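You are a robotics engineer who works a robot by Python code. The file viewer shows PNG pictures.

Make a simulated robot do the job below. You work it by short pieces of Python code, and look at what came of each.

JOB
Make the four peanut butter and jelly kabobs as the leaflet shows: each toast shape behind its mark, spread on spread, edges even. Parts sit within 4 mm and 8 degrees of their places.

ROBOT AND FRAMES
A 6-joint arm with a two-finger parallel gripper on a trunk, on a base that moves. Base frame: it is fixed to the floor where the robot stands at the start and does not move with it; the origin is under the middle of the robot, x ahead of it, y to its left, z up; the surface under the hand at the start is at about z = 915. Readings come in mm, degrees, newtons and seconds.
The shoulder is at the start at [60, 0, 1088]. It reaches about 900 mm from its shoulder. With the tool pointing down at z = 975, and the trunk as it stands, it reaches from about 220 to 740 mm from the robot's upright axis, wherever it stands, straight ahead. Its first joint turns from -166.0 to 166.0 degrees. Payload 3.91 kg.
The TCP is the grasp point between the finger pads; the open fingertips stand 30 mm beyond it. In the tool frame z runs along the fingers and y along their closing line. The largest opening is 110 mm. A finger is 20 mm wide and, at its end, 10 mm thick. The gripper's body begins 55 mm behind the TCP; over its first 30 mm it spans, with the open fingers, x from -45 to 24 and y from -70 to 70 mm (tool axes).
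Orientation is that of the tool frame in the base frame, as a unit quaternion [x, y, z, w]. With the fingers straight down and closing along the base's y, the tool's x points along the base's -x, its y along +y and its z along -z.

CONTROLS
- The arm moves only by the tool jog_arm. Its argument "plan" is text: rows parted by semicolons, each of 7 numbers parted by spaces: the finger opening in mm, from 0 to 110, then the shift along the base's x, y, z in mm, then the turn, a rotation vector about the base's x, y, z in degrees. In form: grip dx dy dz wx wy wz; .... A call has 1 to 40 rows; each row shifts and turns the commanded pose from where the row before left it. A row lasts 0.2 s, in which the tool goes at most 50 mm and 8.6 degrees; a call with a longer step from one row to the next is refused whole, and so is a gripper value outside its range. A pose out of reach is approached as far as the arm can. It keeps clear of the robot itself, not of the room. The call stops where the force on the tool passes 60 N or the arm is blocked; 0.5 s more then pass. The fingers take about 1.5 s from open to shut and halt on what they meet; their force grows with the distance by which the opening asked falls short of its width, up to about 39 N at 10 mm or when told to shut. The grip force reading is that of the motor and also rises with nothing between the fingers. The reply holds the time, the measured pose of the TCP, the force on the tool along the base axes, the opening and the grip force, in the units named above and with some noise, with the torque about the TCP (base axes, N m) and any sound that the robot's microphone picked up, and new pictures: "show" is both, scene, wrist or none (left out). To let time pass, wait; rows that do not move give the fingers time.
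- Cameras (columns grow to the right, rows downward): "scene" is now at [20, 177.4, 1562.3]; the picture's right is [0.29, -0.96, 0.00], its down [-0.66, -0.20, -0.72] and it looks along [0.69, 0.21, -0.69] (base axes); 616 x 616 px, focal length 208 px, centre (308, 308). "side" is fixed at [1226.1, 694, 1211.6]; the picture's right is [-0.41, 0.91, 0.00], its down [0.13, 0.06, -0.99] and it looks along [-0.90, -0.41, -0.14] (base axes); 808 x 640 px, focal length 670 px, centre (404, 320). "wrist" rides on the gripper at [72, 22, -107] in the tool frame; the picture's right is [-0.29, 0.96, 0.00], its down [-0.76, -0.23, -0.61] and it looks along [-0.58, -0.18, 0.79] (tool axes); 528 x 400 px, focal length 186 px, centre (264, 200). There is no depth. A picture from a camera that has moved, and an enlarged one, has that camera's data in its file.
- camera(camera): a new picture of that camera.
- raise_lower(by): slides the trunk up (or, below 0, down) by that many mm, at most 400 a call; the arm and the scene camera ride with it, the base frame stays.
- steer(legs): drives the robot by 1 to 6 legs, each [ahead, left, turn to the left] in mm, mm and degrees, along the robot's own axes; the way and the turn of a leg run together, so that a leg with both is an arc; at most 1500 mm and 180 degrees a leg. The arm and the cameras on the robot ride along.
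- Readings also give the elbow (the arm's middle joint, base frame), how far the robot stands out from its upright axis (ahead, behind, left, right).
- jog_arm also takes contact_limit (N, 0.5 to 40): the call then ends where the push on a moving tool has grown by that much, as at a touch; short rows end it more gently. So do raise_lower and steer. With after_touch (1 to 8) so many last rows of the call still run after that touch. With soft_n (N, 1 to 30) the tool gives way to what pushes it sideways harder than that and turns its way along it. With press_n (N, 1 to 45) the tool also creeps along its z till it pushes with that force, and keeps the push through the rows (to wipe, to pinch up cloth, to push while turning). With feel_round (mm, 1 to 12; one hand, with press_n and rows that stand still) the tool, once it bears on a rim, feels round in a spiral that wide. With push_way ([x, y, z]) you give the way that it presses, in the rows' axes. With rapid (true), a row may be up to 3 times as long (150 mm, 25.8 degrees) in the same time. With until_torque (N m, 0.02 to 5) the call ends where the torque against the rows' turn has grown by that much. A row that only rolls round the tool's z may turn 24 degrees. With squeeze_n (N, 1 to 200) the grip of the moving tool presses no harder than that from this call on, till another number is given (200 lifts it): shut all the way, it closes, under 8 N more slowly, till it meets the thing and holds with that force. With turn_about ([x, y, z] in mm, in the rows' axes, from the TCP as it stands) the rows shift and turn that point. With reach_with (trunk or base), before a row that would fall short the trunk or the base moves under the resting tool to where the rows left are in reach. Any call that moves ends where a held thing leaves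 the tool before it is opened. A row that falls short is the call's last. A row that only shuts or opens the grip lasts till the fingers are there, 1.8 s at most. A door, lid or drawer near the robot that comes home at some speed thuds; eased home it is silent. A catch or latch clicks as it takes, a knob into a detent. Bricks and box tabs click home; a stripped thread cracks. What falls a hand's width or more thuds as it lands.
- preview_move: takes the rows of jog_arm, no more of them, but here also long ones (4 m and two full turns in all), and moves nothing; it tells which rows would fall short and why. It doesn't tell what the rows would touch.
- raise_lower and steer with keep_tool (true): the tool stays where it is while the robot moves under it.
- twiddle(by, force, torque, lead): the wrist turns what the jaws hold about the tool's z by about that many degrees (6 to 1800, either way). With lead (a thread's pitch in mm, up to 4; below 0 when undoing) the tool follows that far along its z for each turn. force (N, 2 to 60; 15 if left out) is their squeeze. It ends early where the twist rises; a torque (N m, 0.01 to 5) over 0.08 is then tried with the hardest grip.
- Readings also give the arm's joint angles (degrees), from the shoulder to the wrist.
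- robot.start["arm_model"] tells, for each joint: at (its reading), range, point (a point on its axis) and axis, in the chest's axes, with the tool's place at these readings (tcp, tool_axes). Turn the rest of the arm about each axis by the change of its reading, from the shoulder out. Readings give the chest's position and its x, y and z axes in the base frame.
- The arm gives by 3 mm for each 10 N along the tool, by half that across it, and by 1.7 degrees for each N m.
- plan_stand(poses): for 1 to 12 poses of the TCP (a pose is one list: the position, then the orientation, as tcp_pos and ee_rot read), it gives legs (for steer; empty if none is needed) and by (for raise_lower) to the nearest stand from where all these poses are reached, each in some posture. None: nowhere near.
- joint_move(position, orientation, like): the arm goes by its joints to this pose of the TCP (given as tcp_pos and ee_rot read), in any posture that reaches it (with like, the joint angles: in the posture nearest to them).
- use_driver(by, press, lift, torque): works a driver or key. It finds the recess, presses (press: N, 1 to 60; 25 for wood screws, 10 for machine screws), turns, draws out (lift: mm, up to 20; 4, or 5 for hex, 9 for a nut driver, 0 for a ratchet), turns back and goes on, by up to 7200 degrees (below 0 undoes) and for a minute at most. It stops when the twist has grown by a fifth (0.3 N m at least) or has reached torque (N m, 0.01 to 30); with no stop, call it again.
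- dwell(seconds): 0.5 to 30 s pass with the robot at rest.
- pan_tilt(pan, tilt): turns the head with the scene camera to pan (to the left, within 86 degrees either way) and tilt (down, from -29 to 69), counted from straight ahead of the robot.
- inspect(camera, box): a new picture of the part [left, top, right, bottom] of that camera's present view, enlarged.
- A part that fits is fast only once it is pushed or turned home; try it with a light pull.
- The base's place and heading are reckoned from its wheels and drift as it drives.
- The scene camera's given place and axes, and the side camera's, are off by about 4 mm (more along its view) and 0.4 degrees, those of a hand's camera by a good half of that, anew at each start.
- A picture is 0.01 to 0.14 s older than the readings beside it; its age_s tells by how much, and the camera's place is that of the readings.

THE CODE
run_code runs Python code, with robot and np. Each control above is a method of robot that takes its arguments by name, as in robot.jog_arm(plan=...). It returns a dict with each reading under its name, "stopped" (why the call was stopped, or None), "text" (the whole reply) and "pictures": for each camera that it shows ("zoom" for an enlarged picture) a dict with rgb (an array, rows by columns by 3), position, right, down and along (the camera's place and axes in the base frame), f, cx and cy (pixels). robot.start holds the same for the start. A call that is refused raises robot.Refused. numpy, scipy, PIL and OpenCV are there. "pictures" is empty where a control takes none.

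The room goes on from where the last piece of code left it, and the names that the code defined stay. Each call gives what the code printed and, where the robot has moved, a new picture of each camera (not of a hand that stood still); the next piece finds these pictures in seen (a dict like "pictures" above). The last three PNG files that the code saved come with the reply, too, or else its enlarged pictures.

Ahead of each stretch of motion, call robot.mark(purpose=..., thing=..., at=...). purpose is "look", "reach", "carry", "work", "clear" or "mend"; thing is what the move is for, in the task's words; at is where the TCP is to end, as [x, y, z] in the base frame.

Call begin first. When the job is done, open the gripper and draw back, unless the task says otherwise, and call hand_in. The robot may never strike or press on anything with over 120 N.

Request:
begin()

```text
The code runs in /workdir/runs/start0.
clock: 0.0
tcp_pos: [357.3, -23.2, 1163.4]
ee_rot: [0.0, 1.0, 0.0, 0.0]
ft_force: [-0.2, 0.0, 0.3]
torque: [0.01, 0.01, 0.0]
finger_gap: 109.9
grip_force: 0.1
joint angles: [4.6, 0.2, 0.0, 99.1, 0.0, 80.7, -4.6]
elbow: [31.7, 1.6, 1451.6]
trunk travel left (down, up): [-528.0, 62.0]
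robot x, y, heading: [0.6, -1.8, 0.0]
stands out: [402.0, 296.0, 296.0, 296.0]
chest position: [-0.4, 0.6, 1087.6]
chest axes: [[1.0, 0.0, -0.0001], [0.0, 1.0, -0.0004], [0.0001, 0.0004, 1.0]]
head pan, tilt: [16.7, 43.6]
at 0 s; pictures: scene, wrist, side
```

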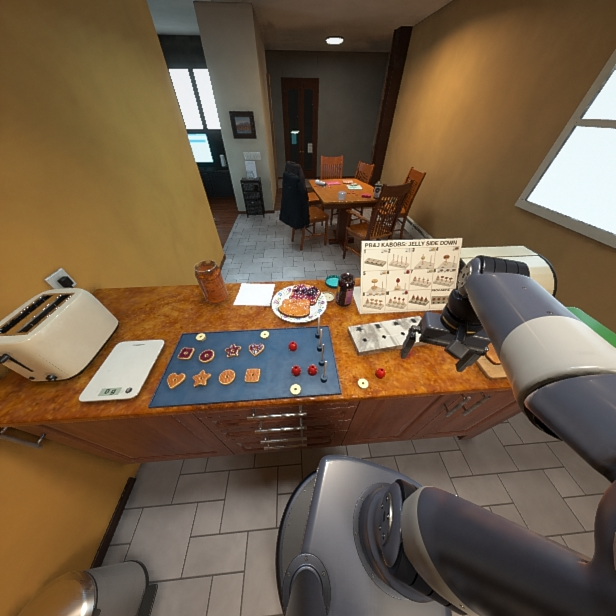

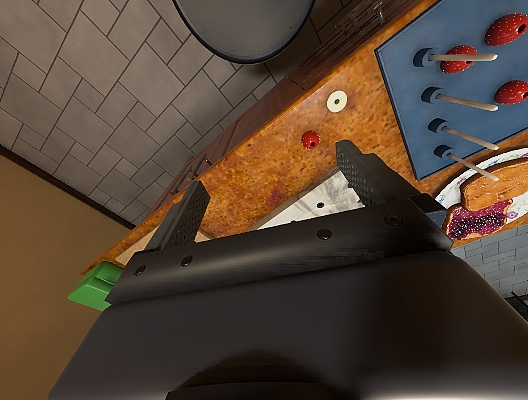

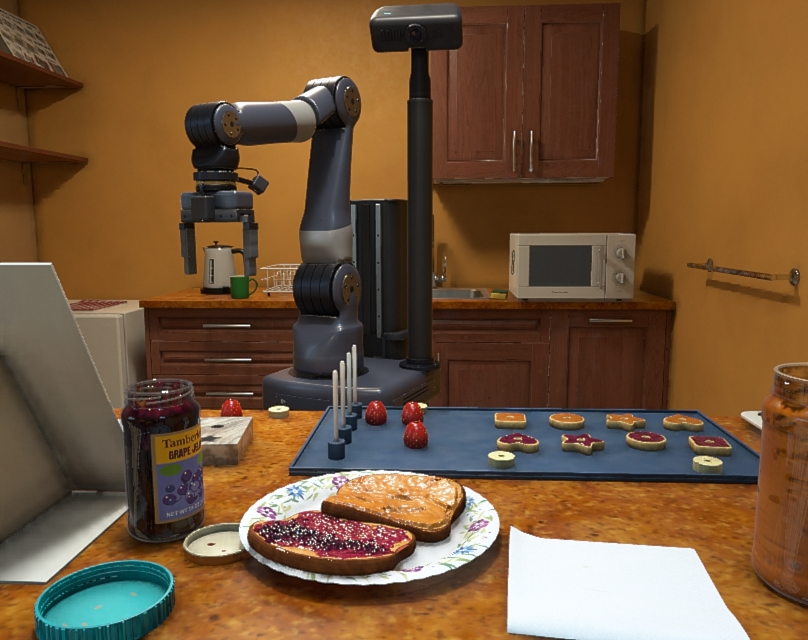

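```python
from PIL import Image
import os
print(robot.start.keys())
print(robot.start['arm_model'])
def save(p,name,scale=1):
    im=Image.fromarray(p['rgb'].astype(np.uint8))
    if scale!=1: im=im.resize((int(im.width*scale),int(im.height*scale)),Image.LANCZOS)
    im.save(name)
r=robot.inspect(camera='scene',box=[355,225,470,325])
p=r['pictures']['zoom']; print({k:(v if k!='rgb' else v.shape) for k,v in p.items()})
leaf=p
save(p,'leaf.png')
r=robot.inspect(camera='scene',box=[140,310,350,420]);save(r['pictures']['zoom'],'tray.png')
r=robot.inspect(camera='scene',box=[335,300,450,400]);save(r['pictures']['zoom'],'hold.png')
```

```text
dict_keys(['stopped', 'text', 'clock', 'tcp_pos', 'ee_rot', 'ft_force', 'torque', 'finger_gap', 'grip_force', 'joint angles', 'elbow', 'trunk travel left (down, up)', 'robot x, y, heading', 'stands out', 'chest position', 'chest axes', 'head pan, tilt', 'pictures', 'arm_model'])
{'at': [4.6, 0.22, 0.0, 99.1, 0.0, 80.67, -4.6], 'range': [[-164.0, 164.0], [-84.0, 118.0], [0.0, 0.0], [2.0, 152.0], [-164.0, 164.0], [-115.0, 115.0], [-172.0, 172.0]], 'point': [[59.9, -0.4, -165.5], [59.9, -0.5, 0.2], [60.3, -0.5, 109.4], [31.3, 1.7, 364.3], [132.3, -6.4, 317.3], [357.0, -24.5, 280.3], [357.0, -24.5, 210.3]], 'axis': [[0.0001, 0.0004, -1.0], [0.0802, 0.9968, 0.0004], [0.0, 0.0, 0.0], [0.0802, 0.9968, 0.0004], [0.9836, -0.0791, -0.1619], [0.0802, 0.9968, 0.0004], [0.0002, 0.0004, -1.0]], 'slides': [False, False, False, False, False, False, False], 'tcp': [357.0, -24.4, 75.3], 'tool_axes': [[-1.0, -0.0001, -0.0002], [-0.0001, 1.0, 0.0004], [0.0002, 0.0004, -1.0]]}
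{'position': array([  20. ,  177.4, 1562.3]), 'right': array([ 2.866e-01, -9.581e-01,  4.000e-04]), 'down': array([-0.6605, -0.1978, -0.7243]), 'along': array([ 0.694 ,  0.2073, -0.6895]), 'f': 1116.2, 'cx': -251.8, 'cy': 484.8, 'age_s': 0.039, 'rgb': (616, 616, 3)}
at 0 s; pictures: leaf.png, tray.png, hold.png
```

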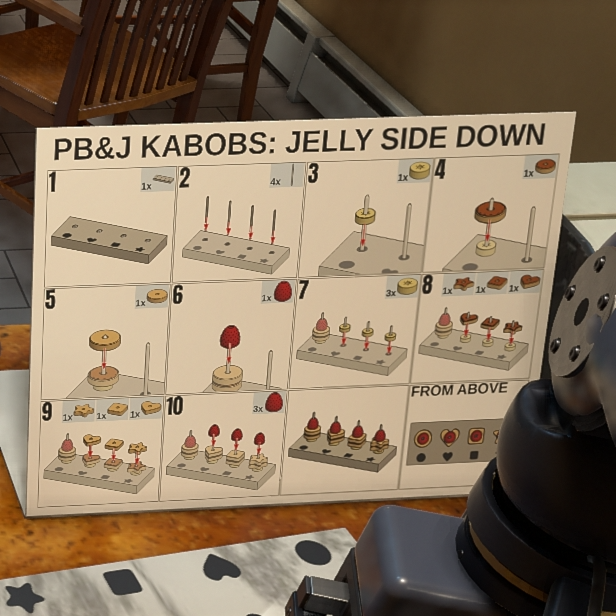

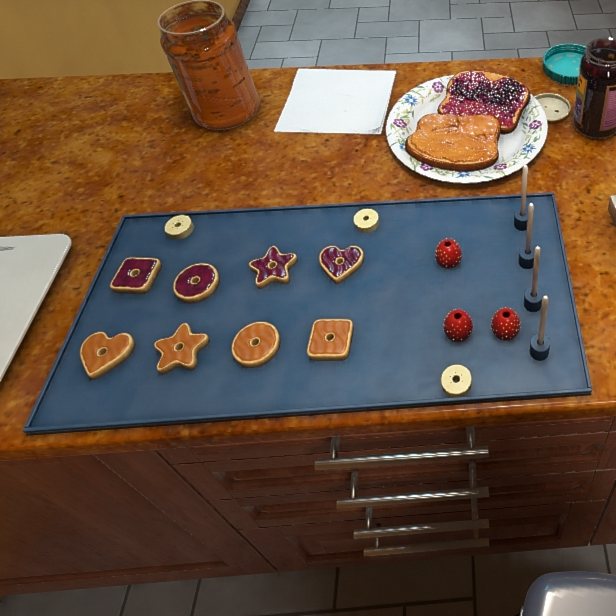

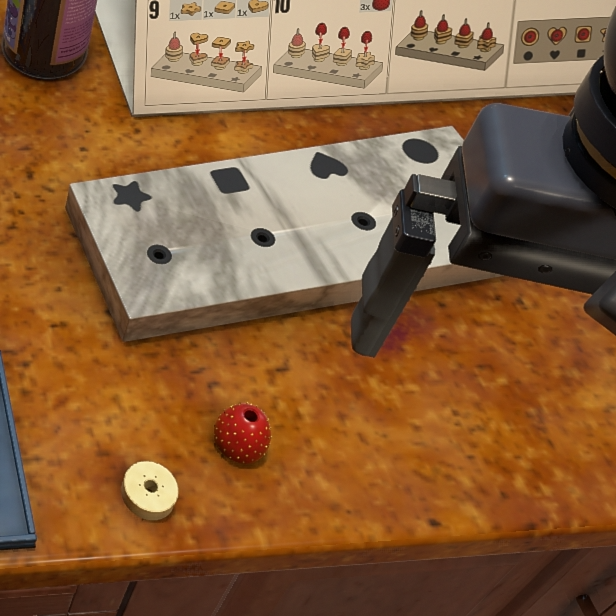

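```python
def zoom(cam,box):
    return robot.inspect(camera=cam,box=box)['pictures']['zoom']
a=zoom('scene',[358,244,412,298]); save(a,'l1.png',1.6)
b=zoom('scene',[408,240,462,294]); save(b,'l2.png',1.6)
c=zoom('scene',[358,280,460,320]); print(c['rgb'].shape,c['f']); save(c,'l3.png',2.4)
```

```text
(616, 616, 3) 1258.4
at 0 s; pictures: l1.png, l2.png, l3.png
```

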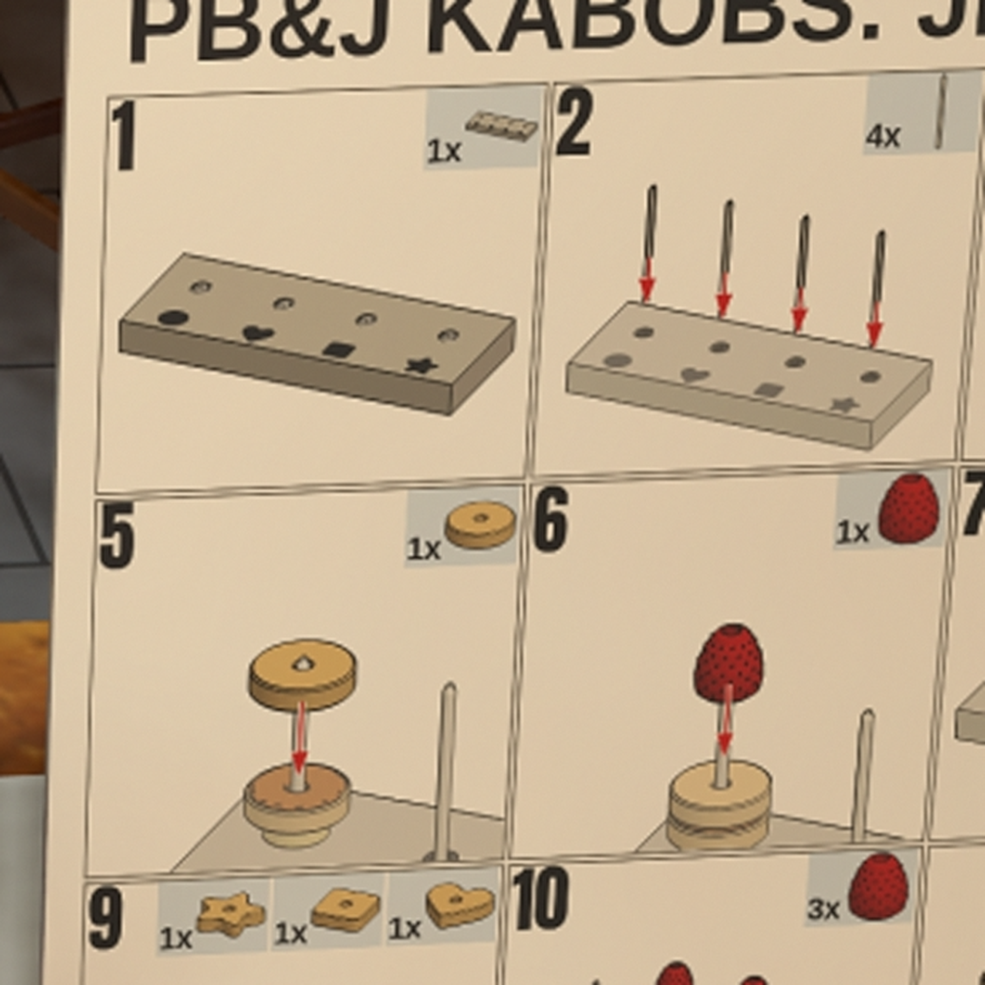

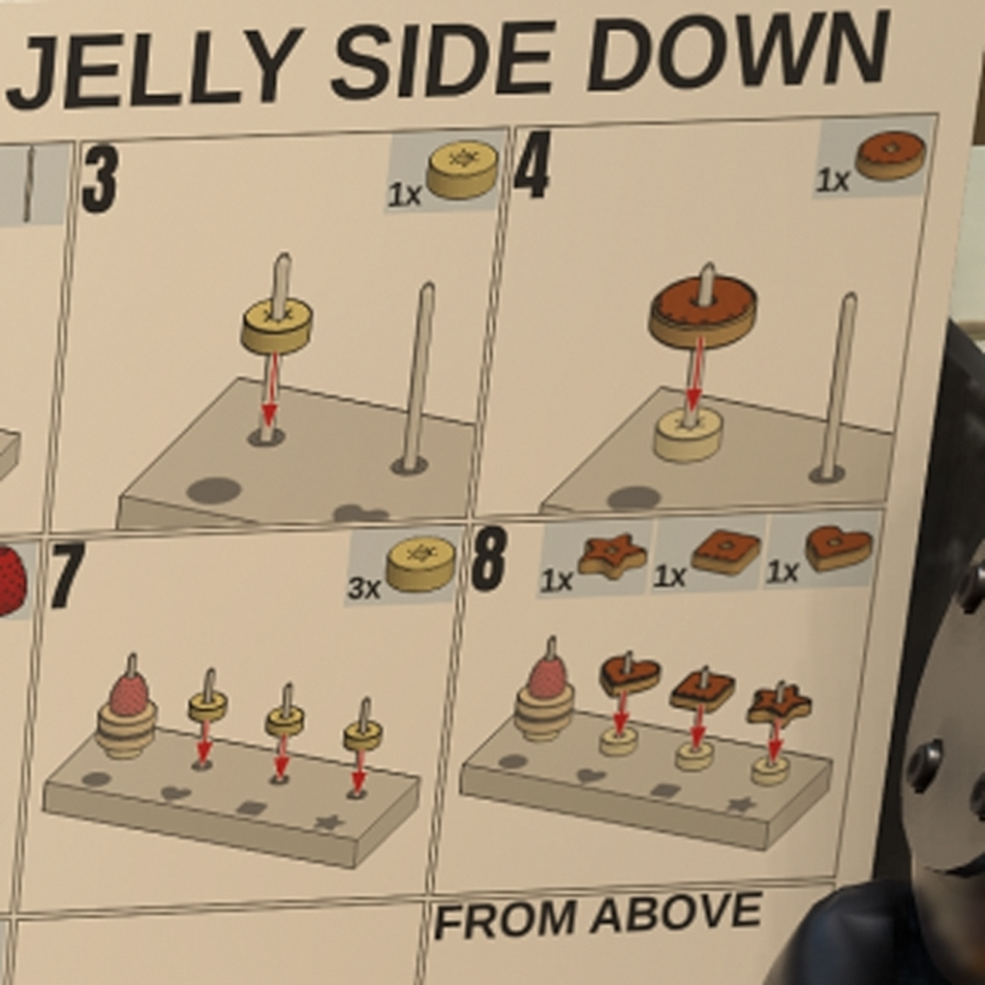

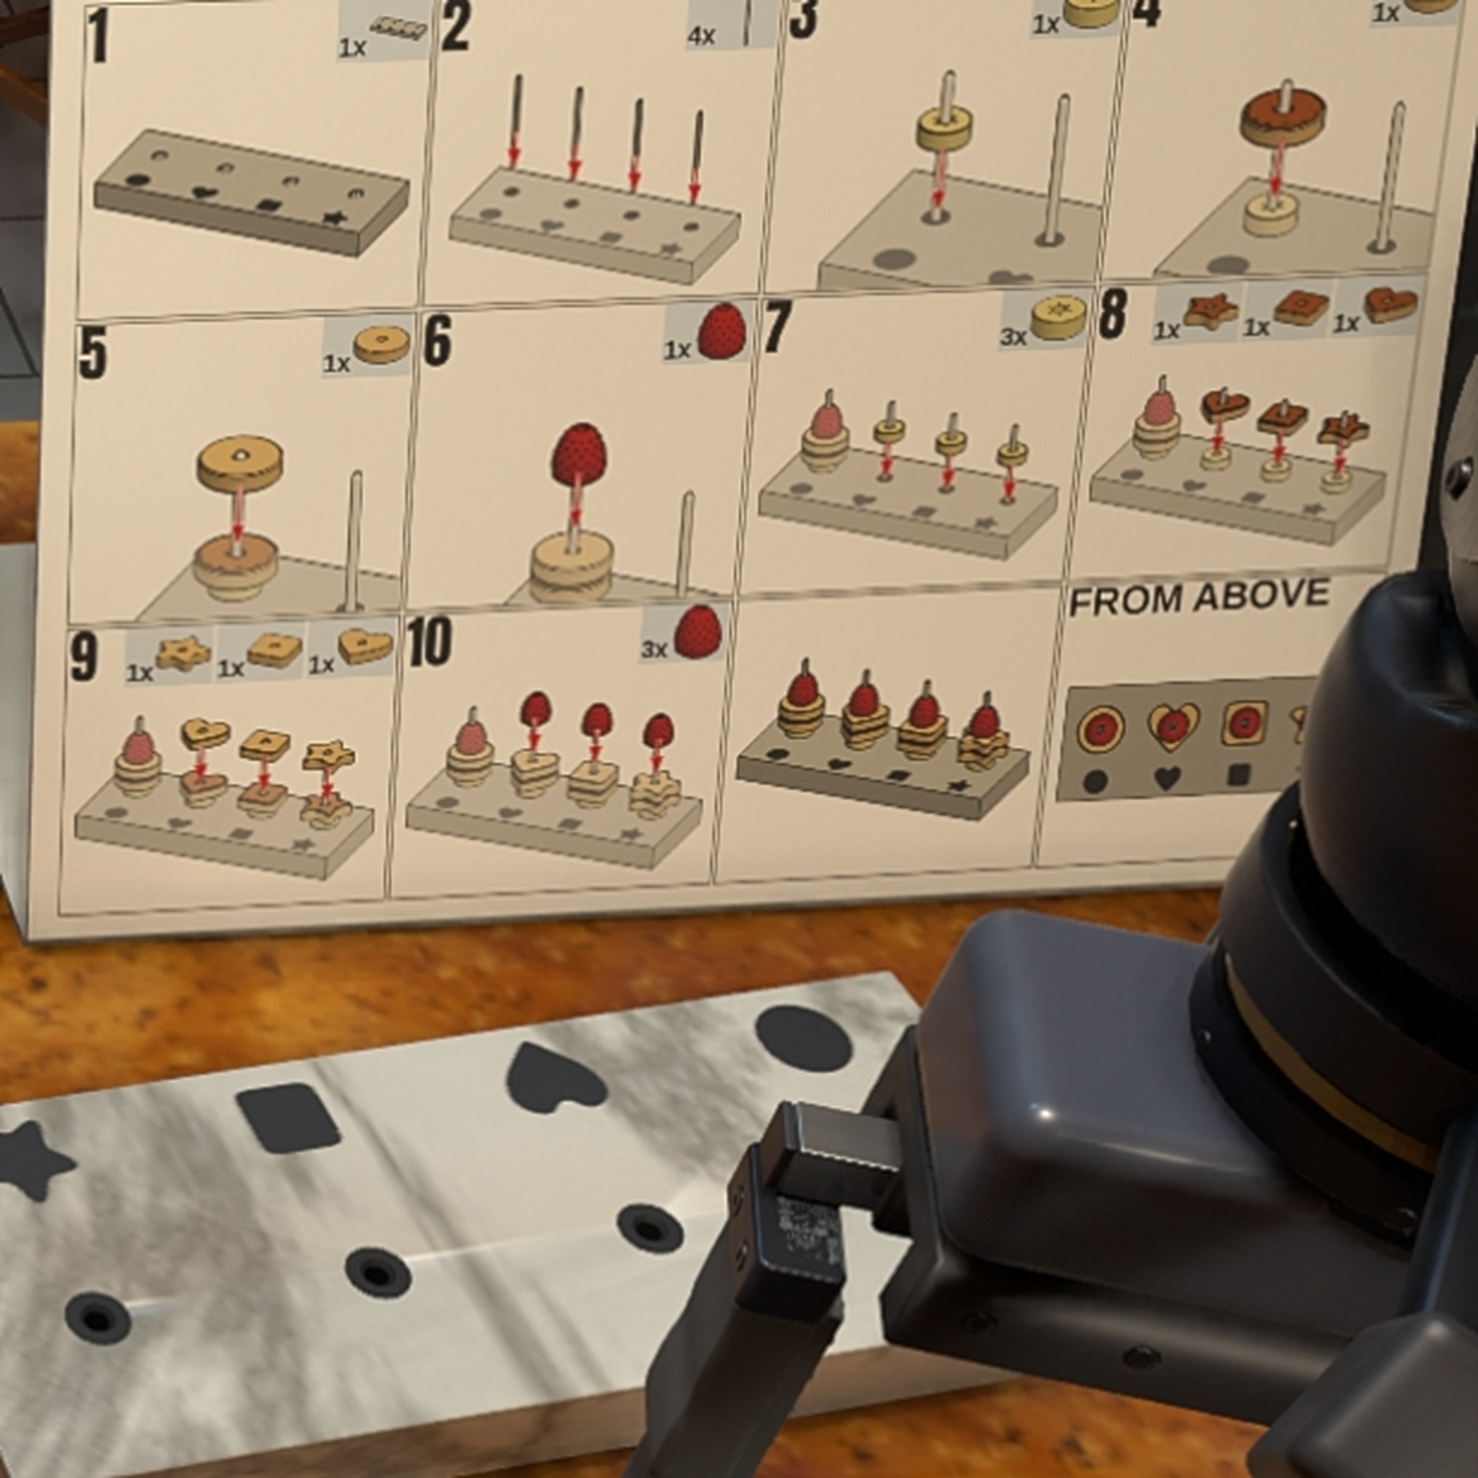

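```python
import cv2, pickle
from scipy.spatial.transform import Rotation as Rot
def ray(p,u,v):
    d=np.array(p['along'])+np.array(p['right'])*(u-p['cx'])/p['f']+np.array(p['down'])*(v-p['cy'])/p['f']
    return np.array(p['position'],float), d/np.linalg.norm(d)
def onz(p,u,v,z):
    o,d=ray(p,u,v); return o+d*(z-o[2])/d[2]
def proj(p,X):
    X=np.asarray(X,float)-np.array(p['position']); w=X@np.array(p['along'])
    return np.stack([p['cx']+p['f']*(X@np.array(p['right']))/w, p['cy']+p['f']*(X@np.array(p['down']))/w],-1)
def tri(obs):
    A=np.zeros((3,3));b=np.zeros(3);rs=[]
    for p,u,v in obs:
        o,d=ray(p,u,v);M=np.eye(3)-np.outer(d,d);A+=M;b+=M@o;rs.append((o,M))
    X=np.linalg.solve(A,b);return X,[round(float(np.linalg.norm(M@(X-o))),2) for o,M in rs]
np.set_printoptions(precision=2,suppress=True)
S1=zoom('side',[310,335,445,470]); save(S1,'s1.png',1.3)
S2=zoom('side',[480,380,615,487]); save(S2,'s2.png',1.3)
S3=zoom('side',[600,380,735,487]); save(S3,'s3.png',1.3)
for s in (S1,S2,S3): print(s['rgb'].shape,s['f'],s['cx'],s['cy'])
```

```text
(640, 808, 3) 3175.0 529.6 -71.1
(640, 808, 3) 4005.9 -454.3 -358.9
(640, 808, 3) 4005.9 -1172.1 -358.9
at 0 s; pictures: s1.png, s2.png, s3.png
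```

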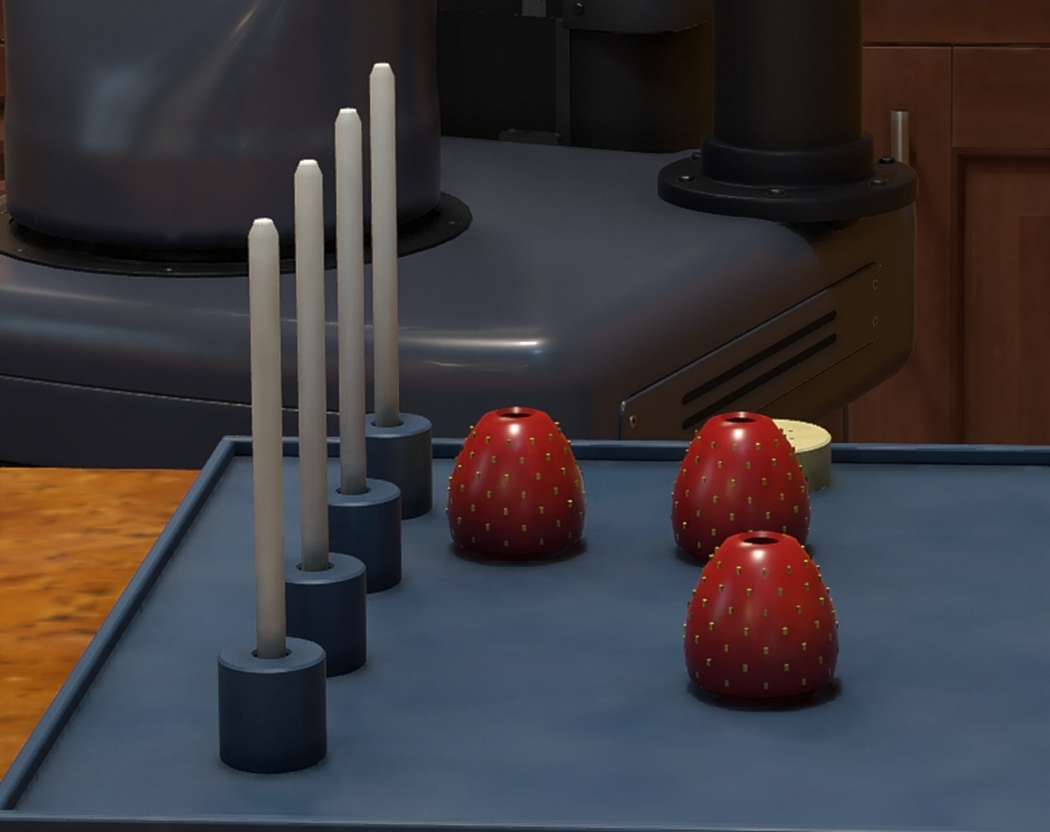

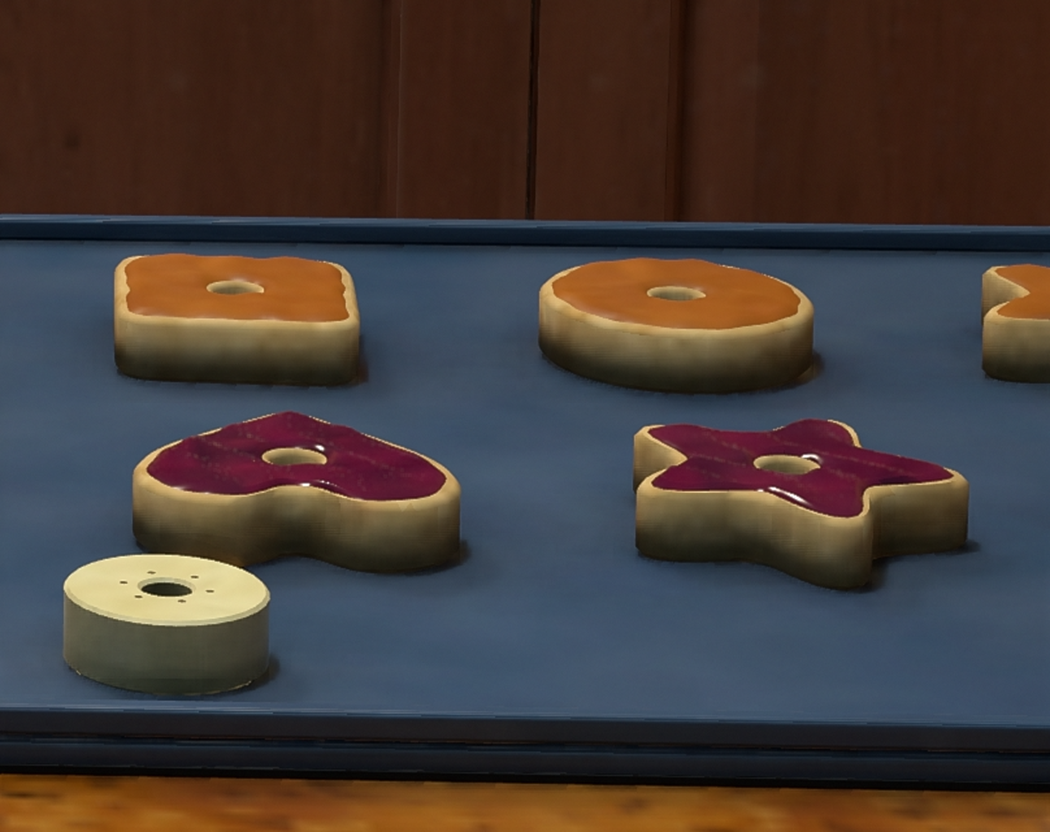

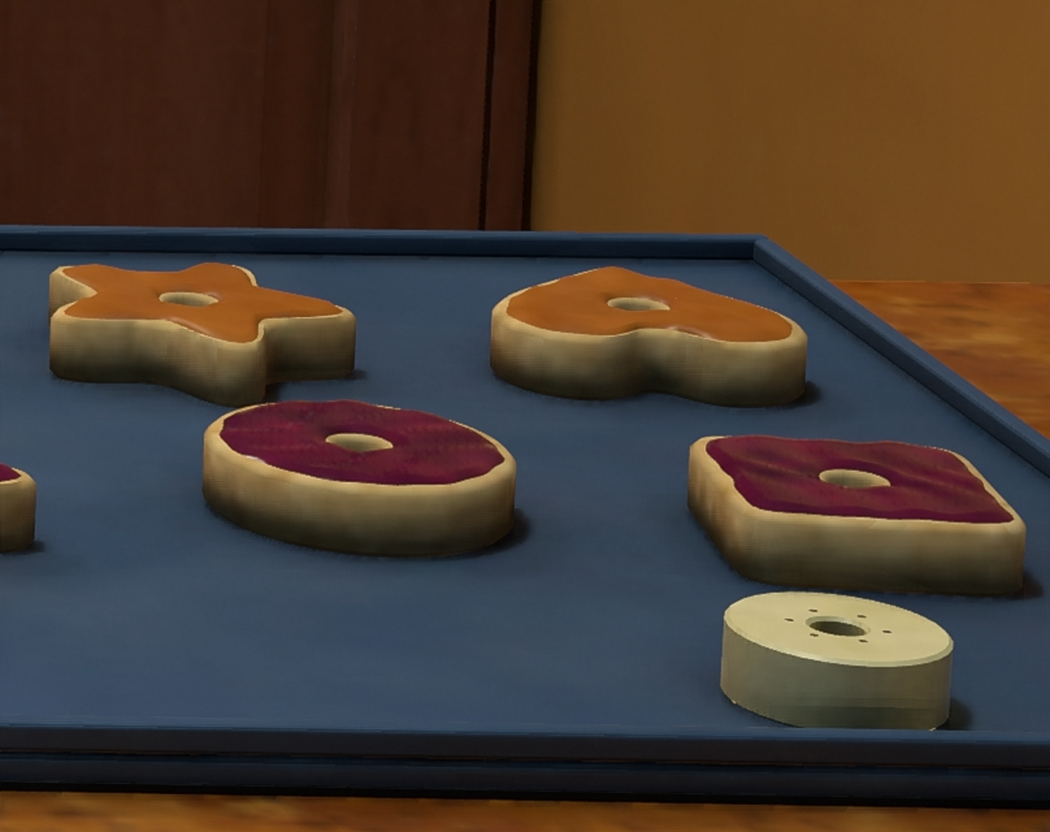

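```python
C1=zoom('scene',[150,315,253,418]); save(C1,'c1.png',1.6)
C2=zoom('scene',[240,305,343,408]); save(C2,'c2.png',1.6)
C3=zoom('scene',[335,300,438,403]); save(C3,'c3.png',1.6)
S4=zoom('side',[170,375,305,482])
W0=robot.camera(camera='wrist')['pictures']['wrist']
```

```text
at 0 s; pictures: c1.png, c2.png, c3.png
```

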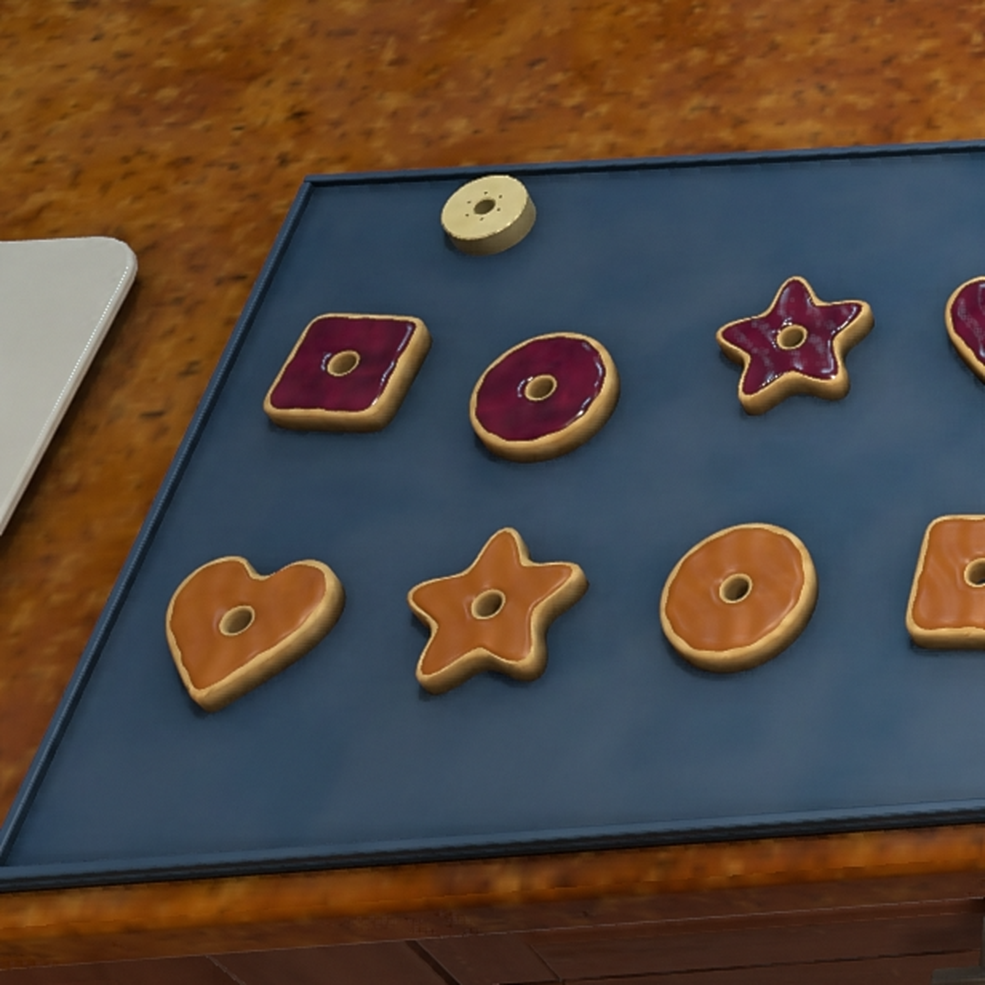

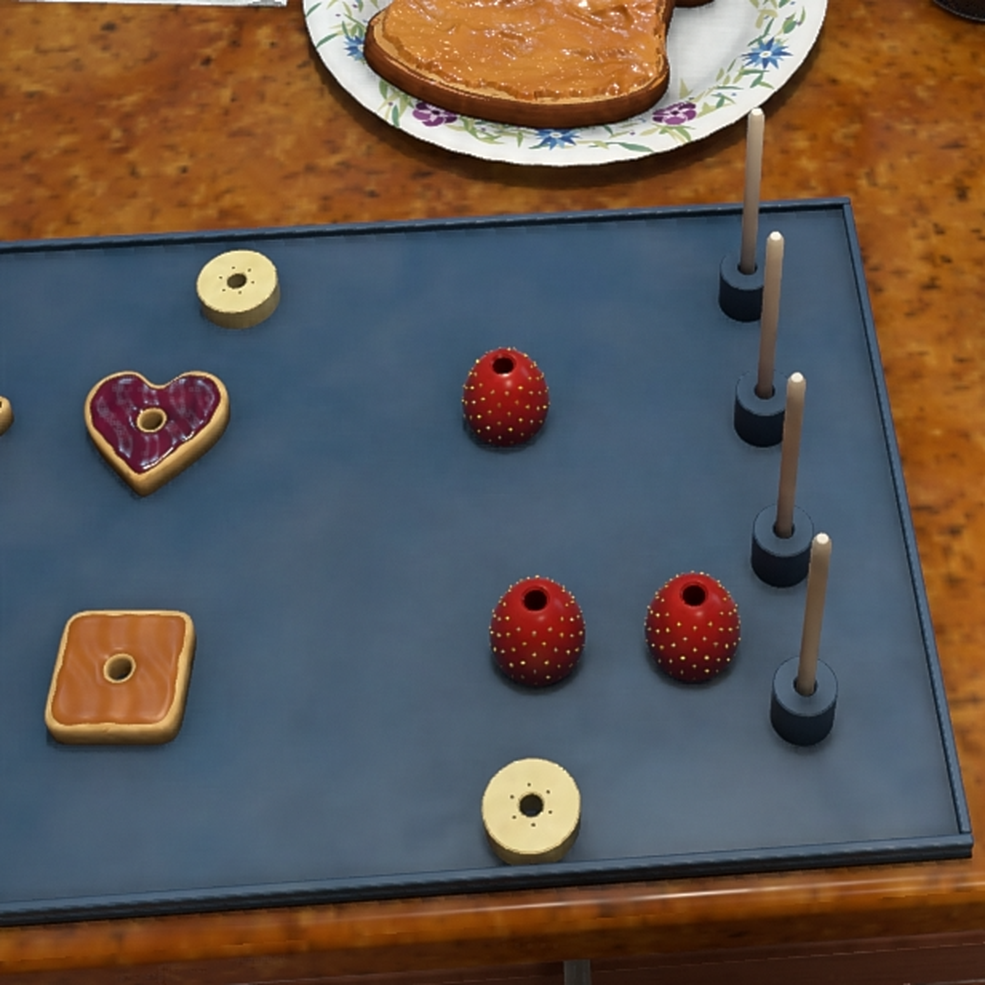

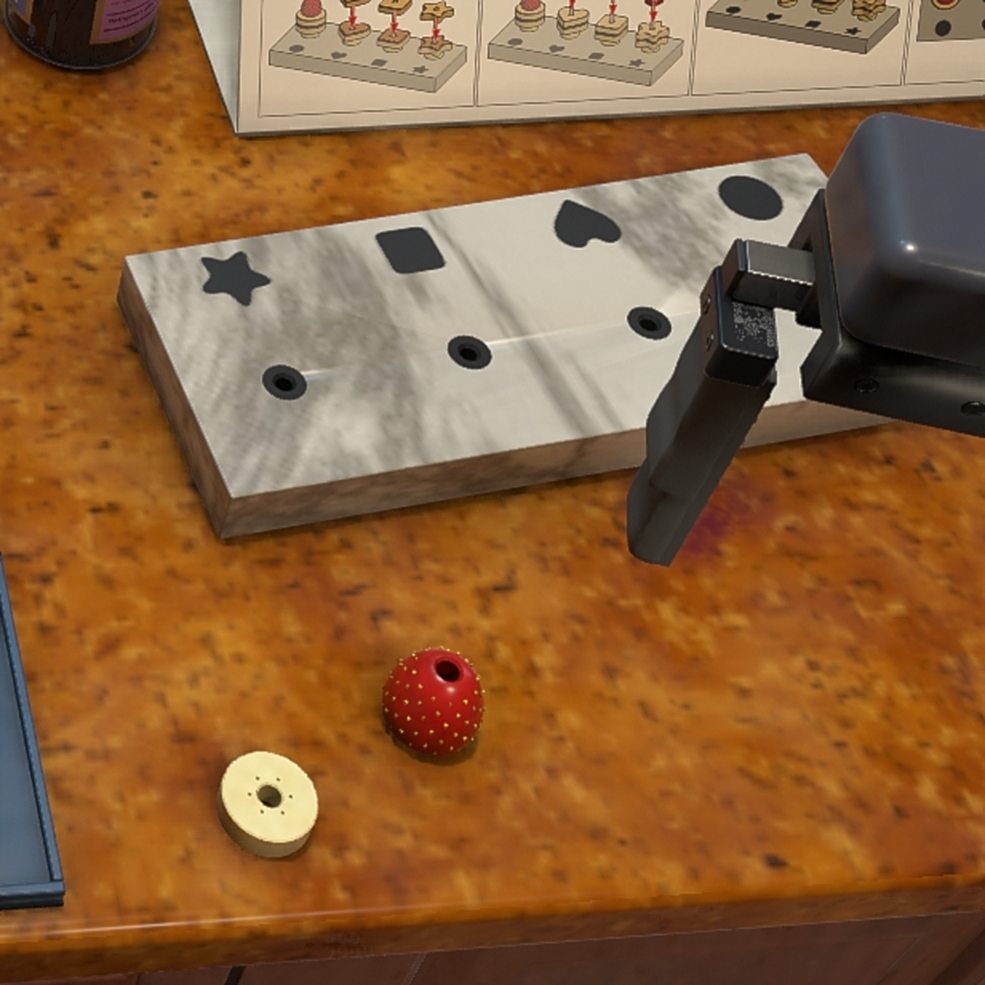

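```python
save(S4,'s4.png',1.3)
W1=zoom('wrist',[400,10,528,190]); save(W1,'w1.png',2)
W2=zoom('wrist',[270,80,410,230]); save(W2,'w2.png',2)
print(W1['f'],W2['f'])
```

```text
412.1 494.6
at 0 s; pictures: s4.png, w1.png, w2.png
```

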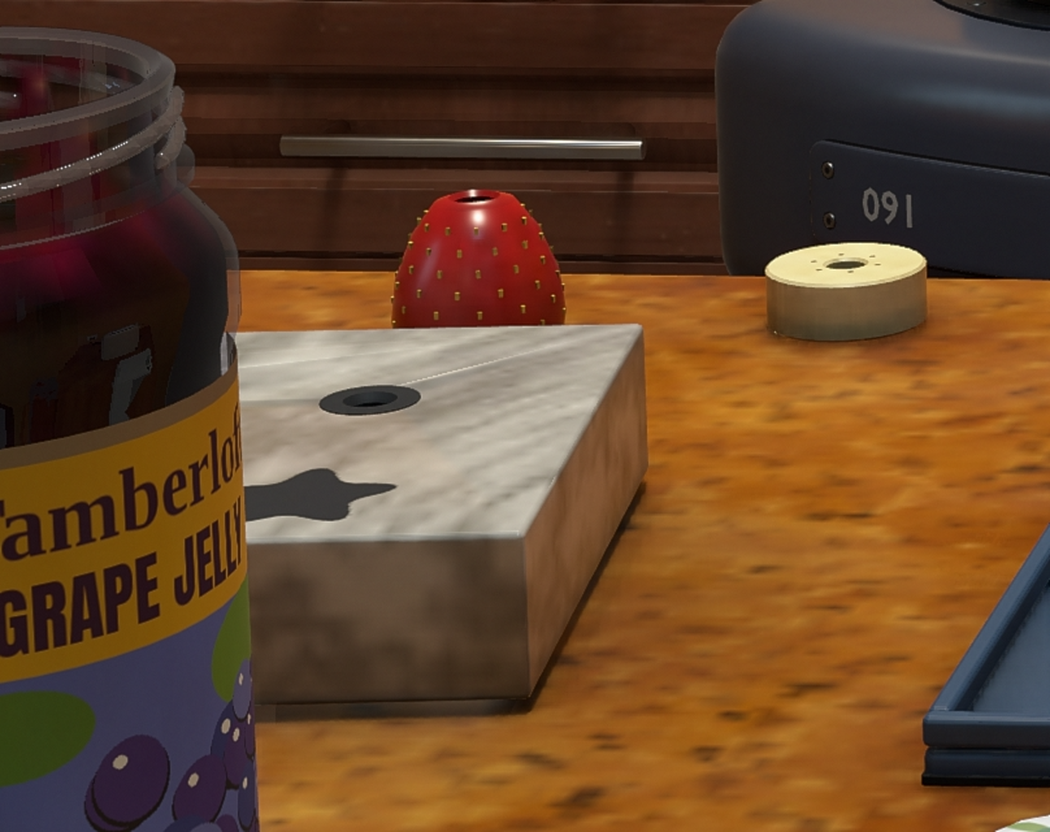

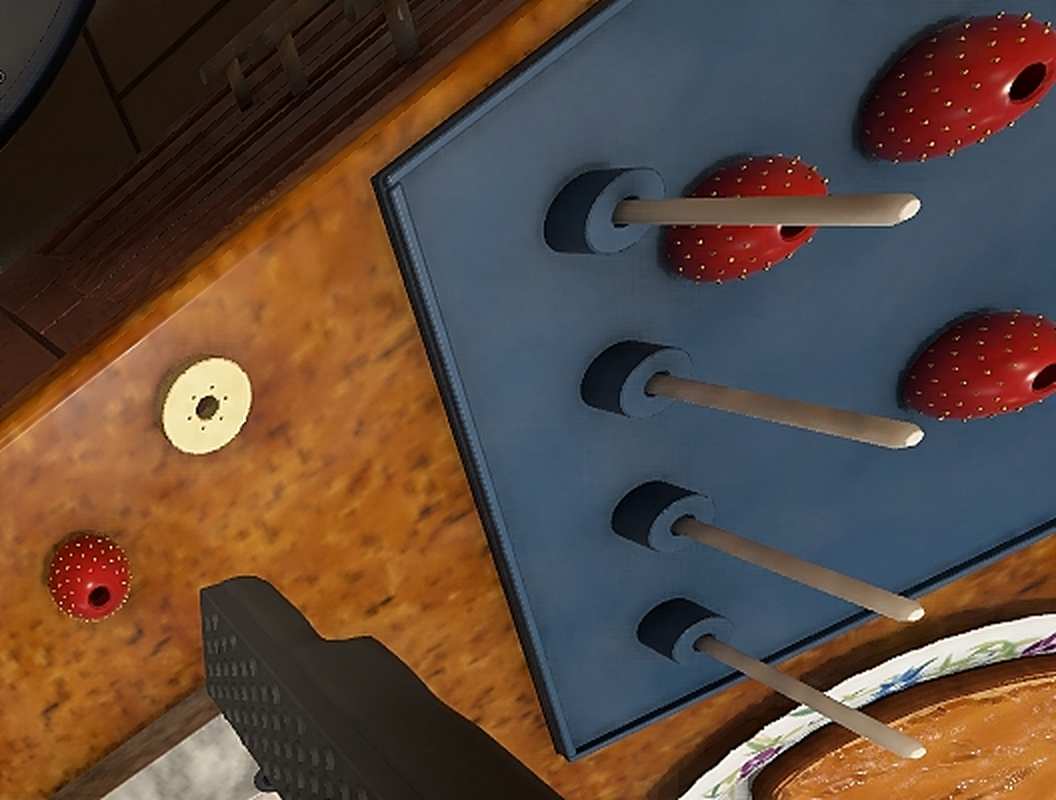

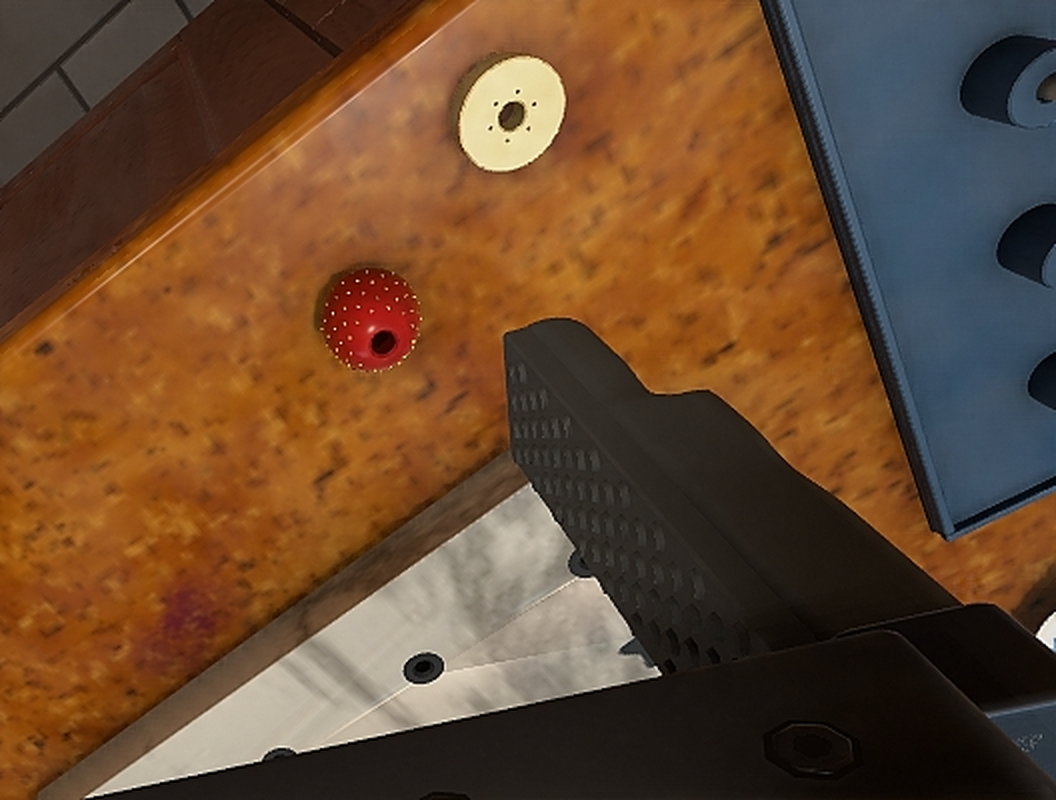

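```python
def O(p,u,v,s): return (p,u/s,v/s)
obs={
'k1':[O(C2,821.5,538.5,1.6),O(S1,382,65,1.3),O(W1,911,208,2)],
'k2':[O(C2,796.5,377,1.6),O(S1,348,110,1.3),O(W1,915,437,2)],
'k3':[O(C2,776,235.5,1.6),O(S1,308.5,162,1.3),O(W1,917,615,2)],
'k4':[O(C2,757,112,1.6),O(S1,262.5,221,1.3),O(W1,919,752,2)],
'kb1':[O(C2,805,687,1.6),O(S1,387,423,1.3),O(W1,625,211,2)],
'kb4':[O(C2,747,268,1.6),O(S1,271,654,1.3),O(W1,705,643,2)],
'sA':[O(C2,694,594,1.6),O(S1,516,412,1.3)],
'sB':[O(C2,535,598,1.6),O(S1,741,417,1.3),O(W1,1028,82,2)],
'sC':[O(C2,503,364,1.6),O(S1,761,538,1.3)],
'sD':[O(C3,447,669,1.6),O(S4,474,196,1.3),O(W2,384,343,2)],
'bD':[O(C3,269,796,1.6),O(S4,846,264,1.3),O(W2,512,116,2)],
'bB':[O(C2,236.5,280.5,1.6),O(S2,166.5,588,1.3)],
'bC':[O(C1,484.5,206.5,1.6),O(S3,838,627,1.3)],
'Psq':[O(C2,119,667,1.6),O(S2,235,287,1.3)],
'Pro':[O(C1,735.5,588,1.6),O(S2,676,293,1.3)],
'Pst':[O(C1,488,604,1.6),O(S3,188,299,1.3)],
'Phe':[O(C1,237,620,1.6),O(S3,638,304,1.3)],
'Jhe':[O(C2,151,419,1.6),O(S2,294,457,1.3)],
'Jst':[O(C1,791,336,1.6),O(S2,785,464,1.3)],
'Jro':[O(C1,540.5,387,1.6),O(S3,359,442,1.3)],
'Jsq':[O(C1,343,363,1.6),O(S3,854,479,1.3)],
'hst':[O(C3,284,382,1.6),O(S4,370,400,1.3)],
'hsq':[O(C3,469.5,352,1.6),O(W2,423.5,668,2)],
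'cFL':[O(C3,231,497,1.6),O(S4,641,325,1.3)],
'cBL':[O(C3,126,257,1.6),O(S4,525,537,1.3)],
}
P={}
for k,o in obs.items():
    X,e=tri(o);P[k]=X;print(k,X,e)
z=P['hst'][2]
for n,(u,v) in dict(hhe=(649,323),cBR=(808,153),mst=(236,277),msq=(410,250),mhe=(586,226),mro=(750,198)).items(): print(n,onz(C3,u/1.6,v/1.6,z))
print('bA',onz(C2,531/1.6,804/1.6,P['bB'][2]))
for n,(p,u,v) in dict(tFR=(C2,972,842),tBR=(C2,848,198),tBL=(C1,306,177),tF=(C1,10,880),eR=(C3,970,880),eL=(C1,10,925)).items(): print(n,onz(p,u/1.6,v/1.6,920 if n[0]=='t' else 913))
```

```text
k1 [ 353.15  222.25 1034.3 ] [1.17, 1.28, 1.23]
k2 [ 409.05  243.58 1034.57] [1.1, 1.26, 1.17]
k3 [ 465.48  264.74 1034.77] [1.17, 1.08, 1.37]
k4 [ 521.06  285.76 1034.87] [1.14, 1.33, 1.41]
kb1 [353.03 222.35 944.42] [1.45, 1.08, 1.21]
kb4 [521.87 286.59 945.12] [1.75, 1.16, 1.68]
sA [368.2  265.14 955.5 ] [0.78, 0.78]
sB [351.72 316.62 956.02] [1.11, 0.89, 0.77]
sC [440.21 359.67 955.83] [0.95, 0.95]
sD [427.8   47.98 948.65] [1.16, 0.66, 0.83]
bD [376.17  98.82 927.67] [1.24, 0.75, 0.98]
bB [462.49 482.46 935.35] [1.02, 1.02]
bC [381.44 711.02 936.26] [0.76, 0.76]
Psq [296.35 448.1  935.67] [0.92, 0.92]
Pro [266.88 524.45 935.88] [0.89, 0.89]
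Pst [237.74 600.84 936.15] [0.82, 0.82]
Phe [208.63 677.27 936.57] [0.7, 0.7]
Jhe [391.58 484.31 935.77] [1.03, 1.03]
Jst [362.2 560.7 936.2] [1.24, 1.24]
Jro [315.83 637.   936.4 ] [0.87, 0.87]
Jsq [303.6  713.52 936.59] [0.82, 0.82]
hst [536.99 112.52 946.01] [0.6, 0.6]
hsq [571.94  45.14 948.12] [1.21, 1.21]
cFL [478.52 125.77 945.32] [0.79, 0.79]
cBL [583.5  181.11 945.37] [0.15, 0.15]
hhe [607.72 -22.92 946.01]
cBR [726.4  -91.35 946.01]
mst [584.86 136.85 946.01]
msq [620.07  70.03 946.01]
mhe [654.68   0.65 946.01]
mro [691.11 -65.69 946.01]
bA [291.1  298.71 935.35]
tFR [327.   159.29 920.  ]
tBR [589.84 259.25 920.  ]
tBL [382.94 806.6  920.  ]
tF [122.15 696.18 920.  ]
eR [ 419.98 -128.79  913.  ]
eL [112.44 690.91 913.  ]
at 0 s; pictures: none, as the robot has not moved
```

```python
G1=zoom('side',[130,95,330,290]); save(G1,'g1.png',1.4)
G2=zoom('scene',[390,250,520,380]); save(G2,'g2.png',1.5)
# rectified top view
def rect(p,z,c,ang,w,h,res):
    ca,sa=np.cos(np.radians(ang)),np.sin(np.radians(ang))
    A=np.array([ca,sa,0]);B=np.array([-sa,ca,0])
    jj,ii=np.meshgrid(np.arange(int(w/res))+.5,np.arange(int(h/res))+.5)
    X=np.array([c[0],c[1],z])+(h/2-ii*res)[...,None]*A+(w/2-jj*res)[...,None]*B
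    uv=proj(p,X).astype(np.float32)-.5
    return cv2.remap(p['rgb'].astype(np.uint8),uv[...,0],uv[...,1],cv2.INTER_CUBIC)
TH=20.6
ims=[]
for k in ['Jsq','Jro','Jst','Jhe','Phe','Pst','Pro','Psq']:
    p=C2 if k in('Jhe','Psq') else C1
    ims.append(rect(p,P[k][2],P[k],TH,75,75,0.25))
Image.fromarray(np.vstack([np.hstack(ims[:4]),np.hstack(ims[4:])])).save('shapes.png')
```

```text
at 0 s; pictures: g1.png, g2.png, shapes.png
```

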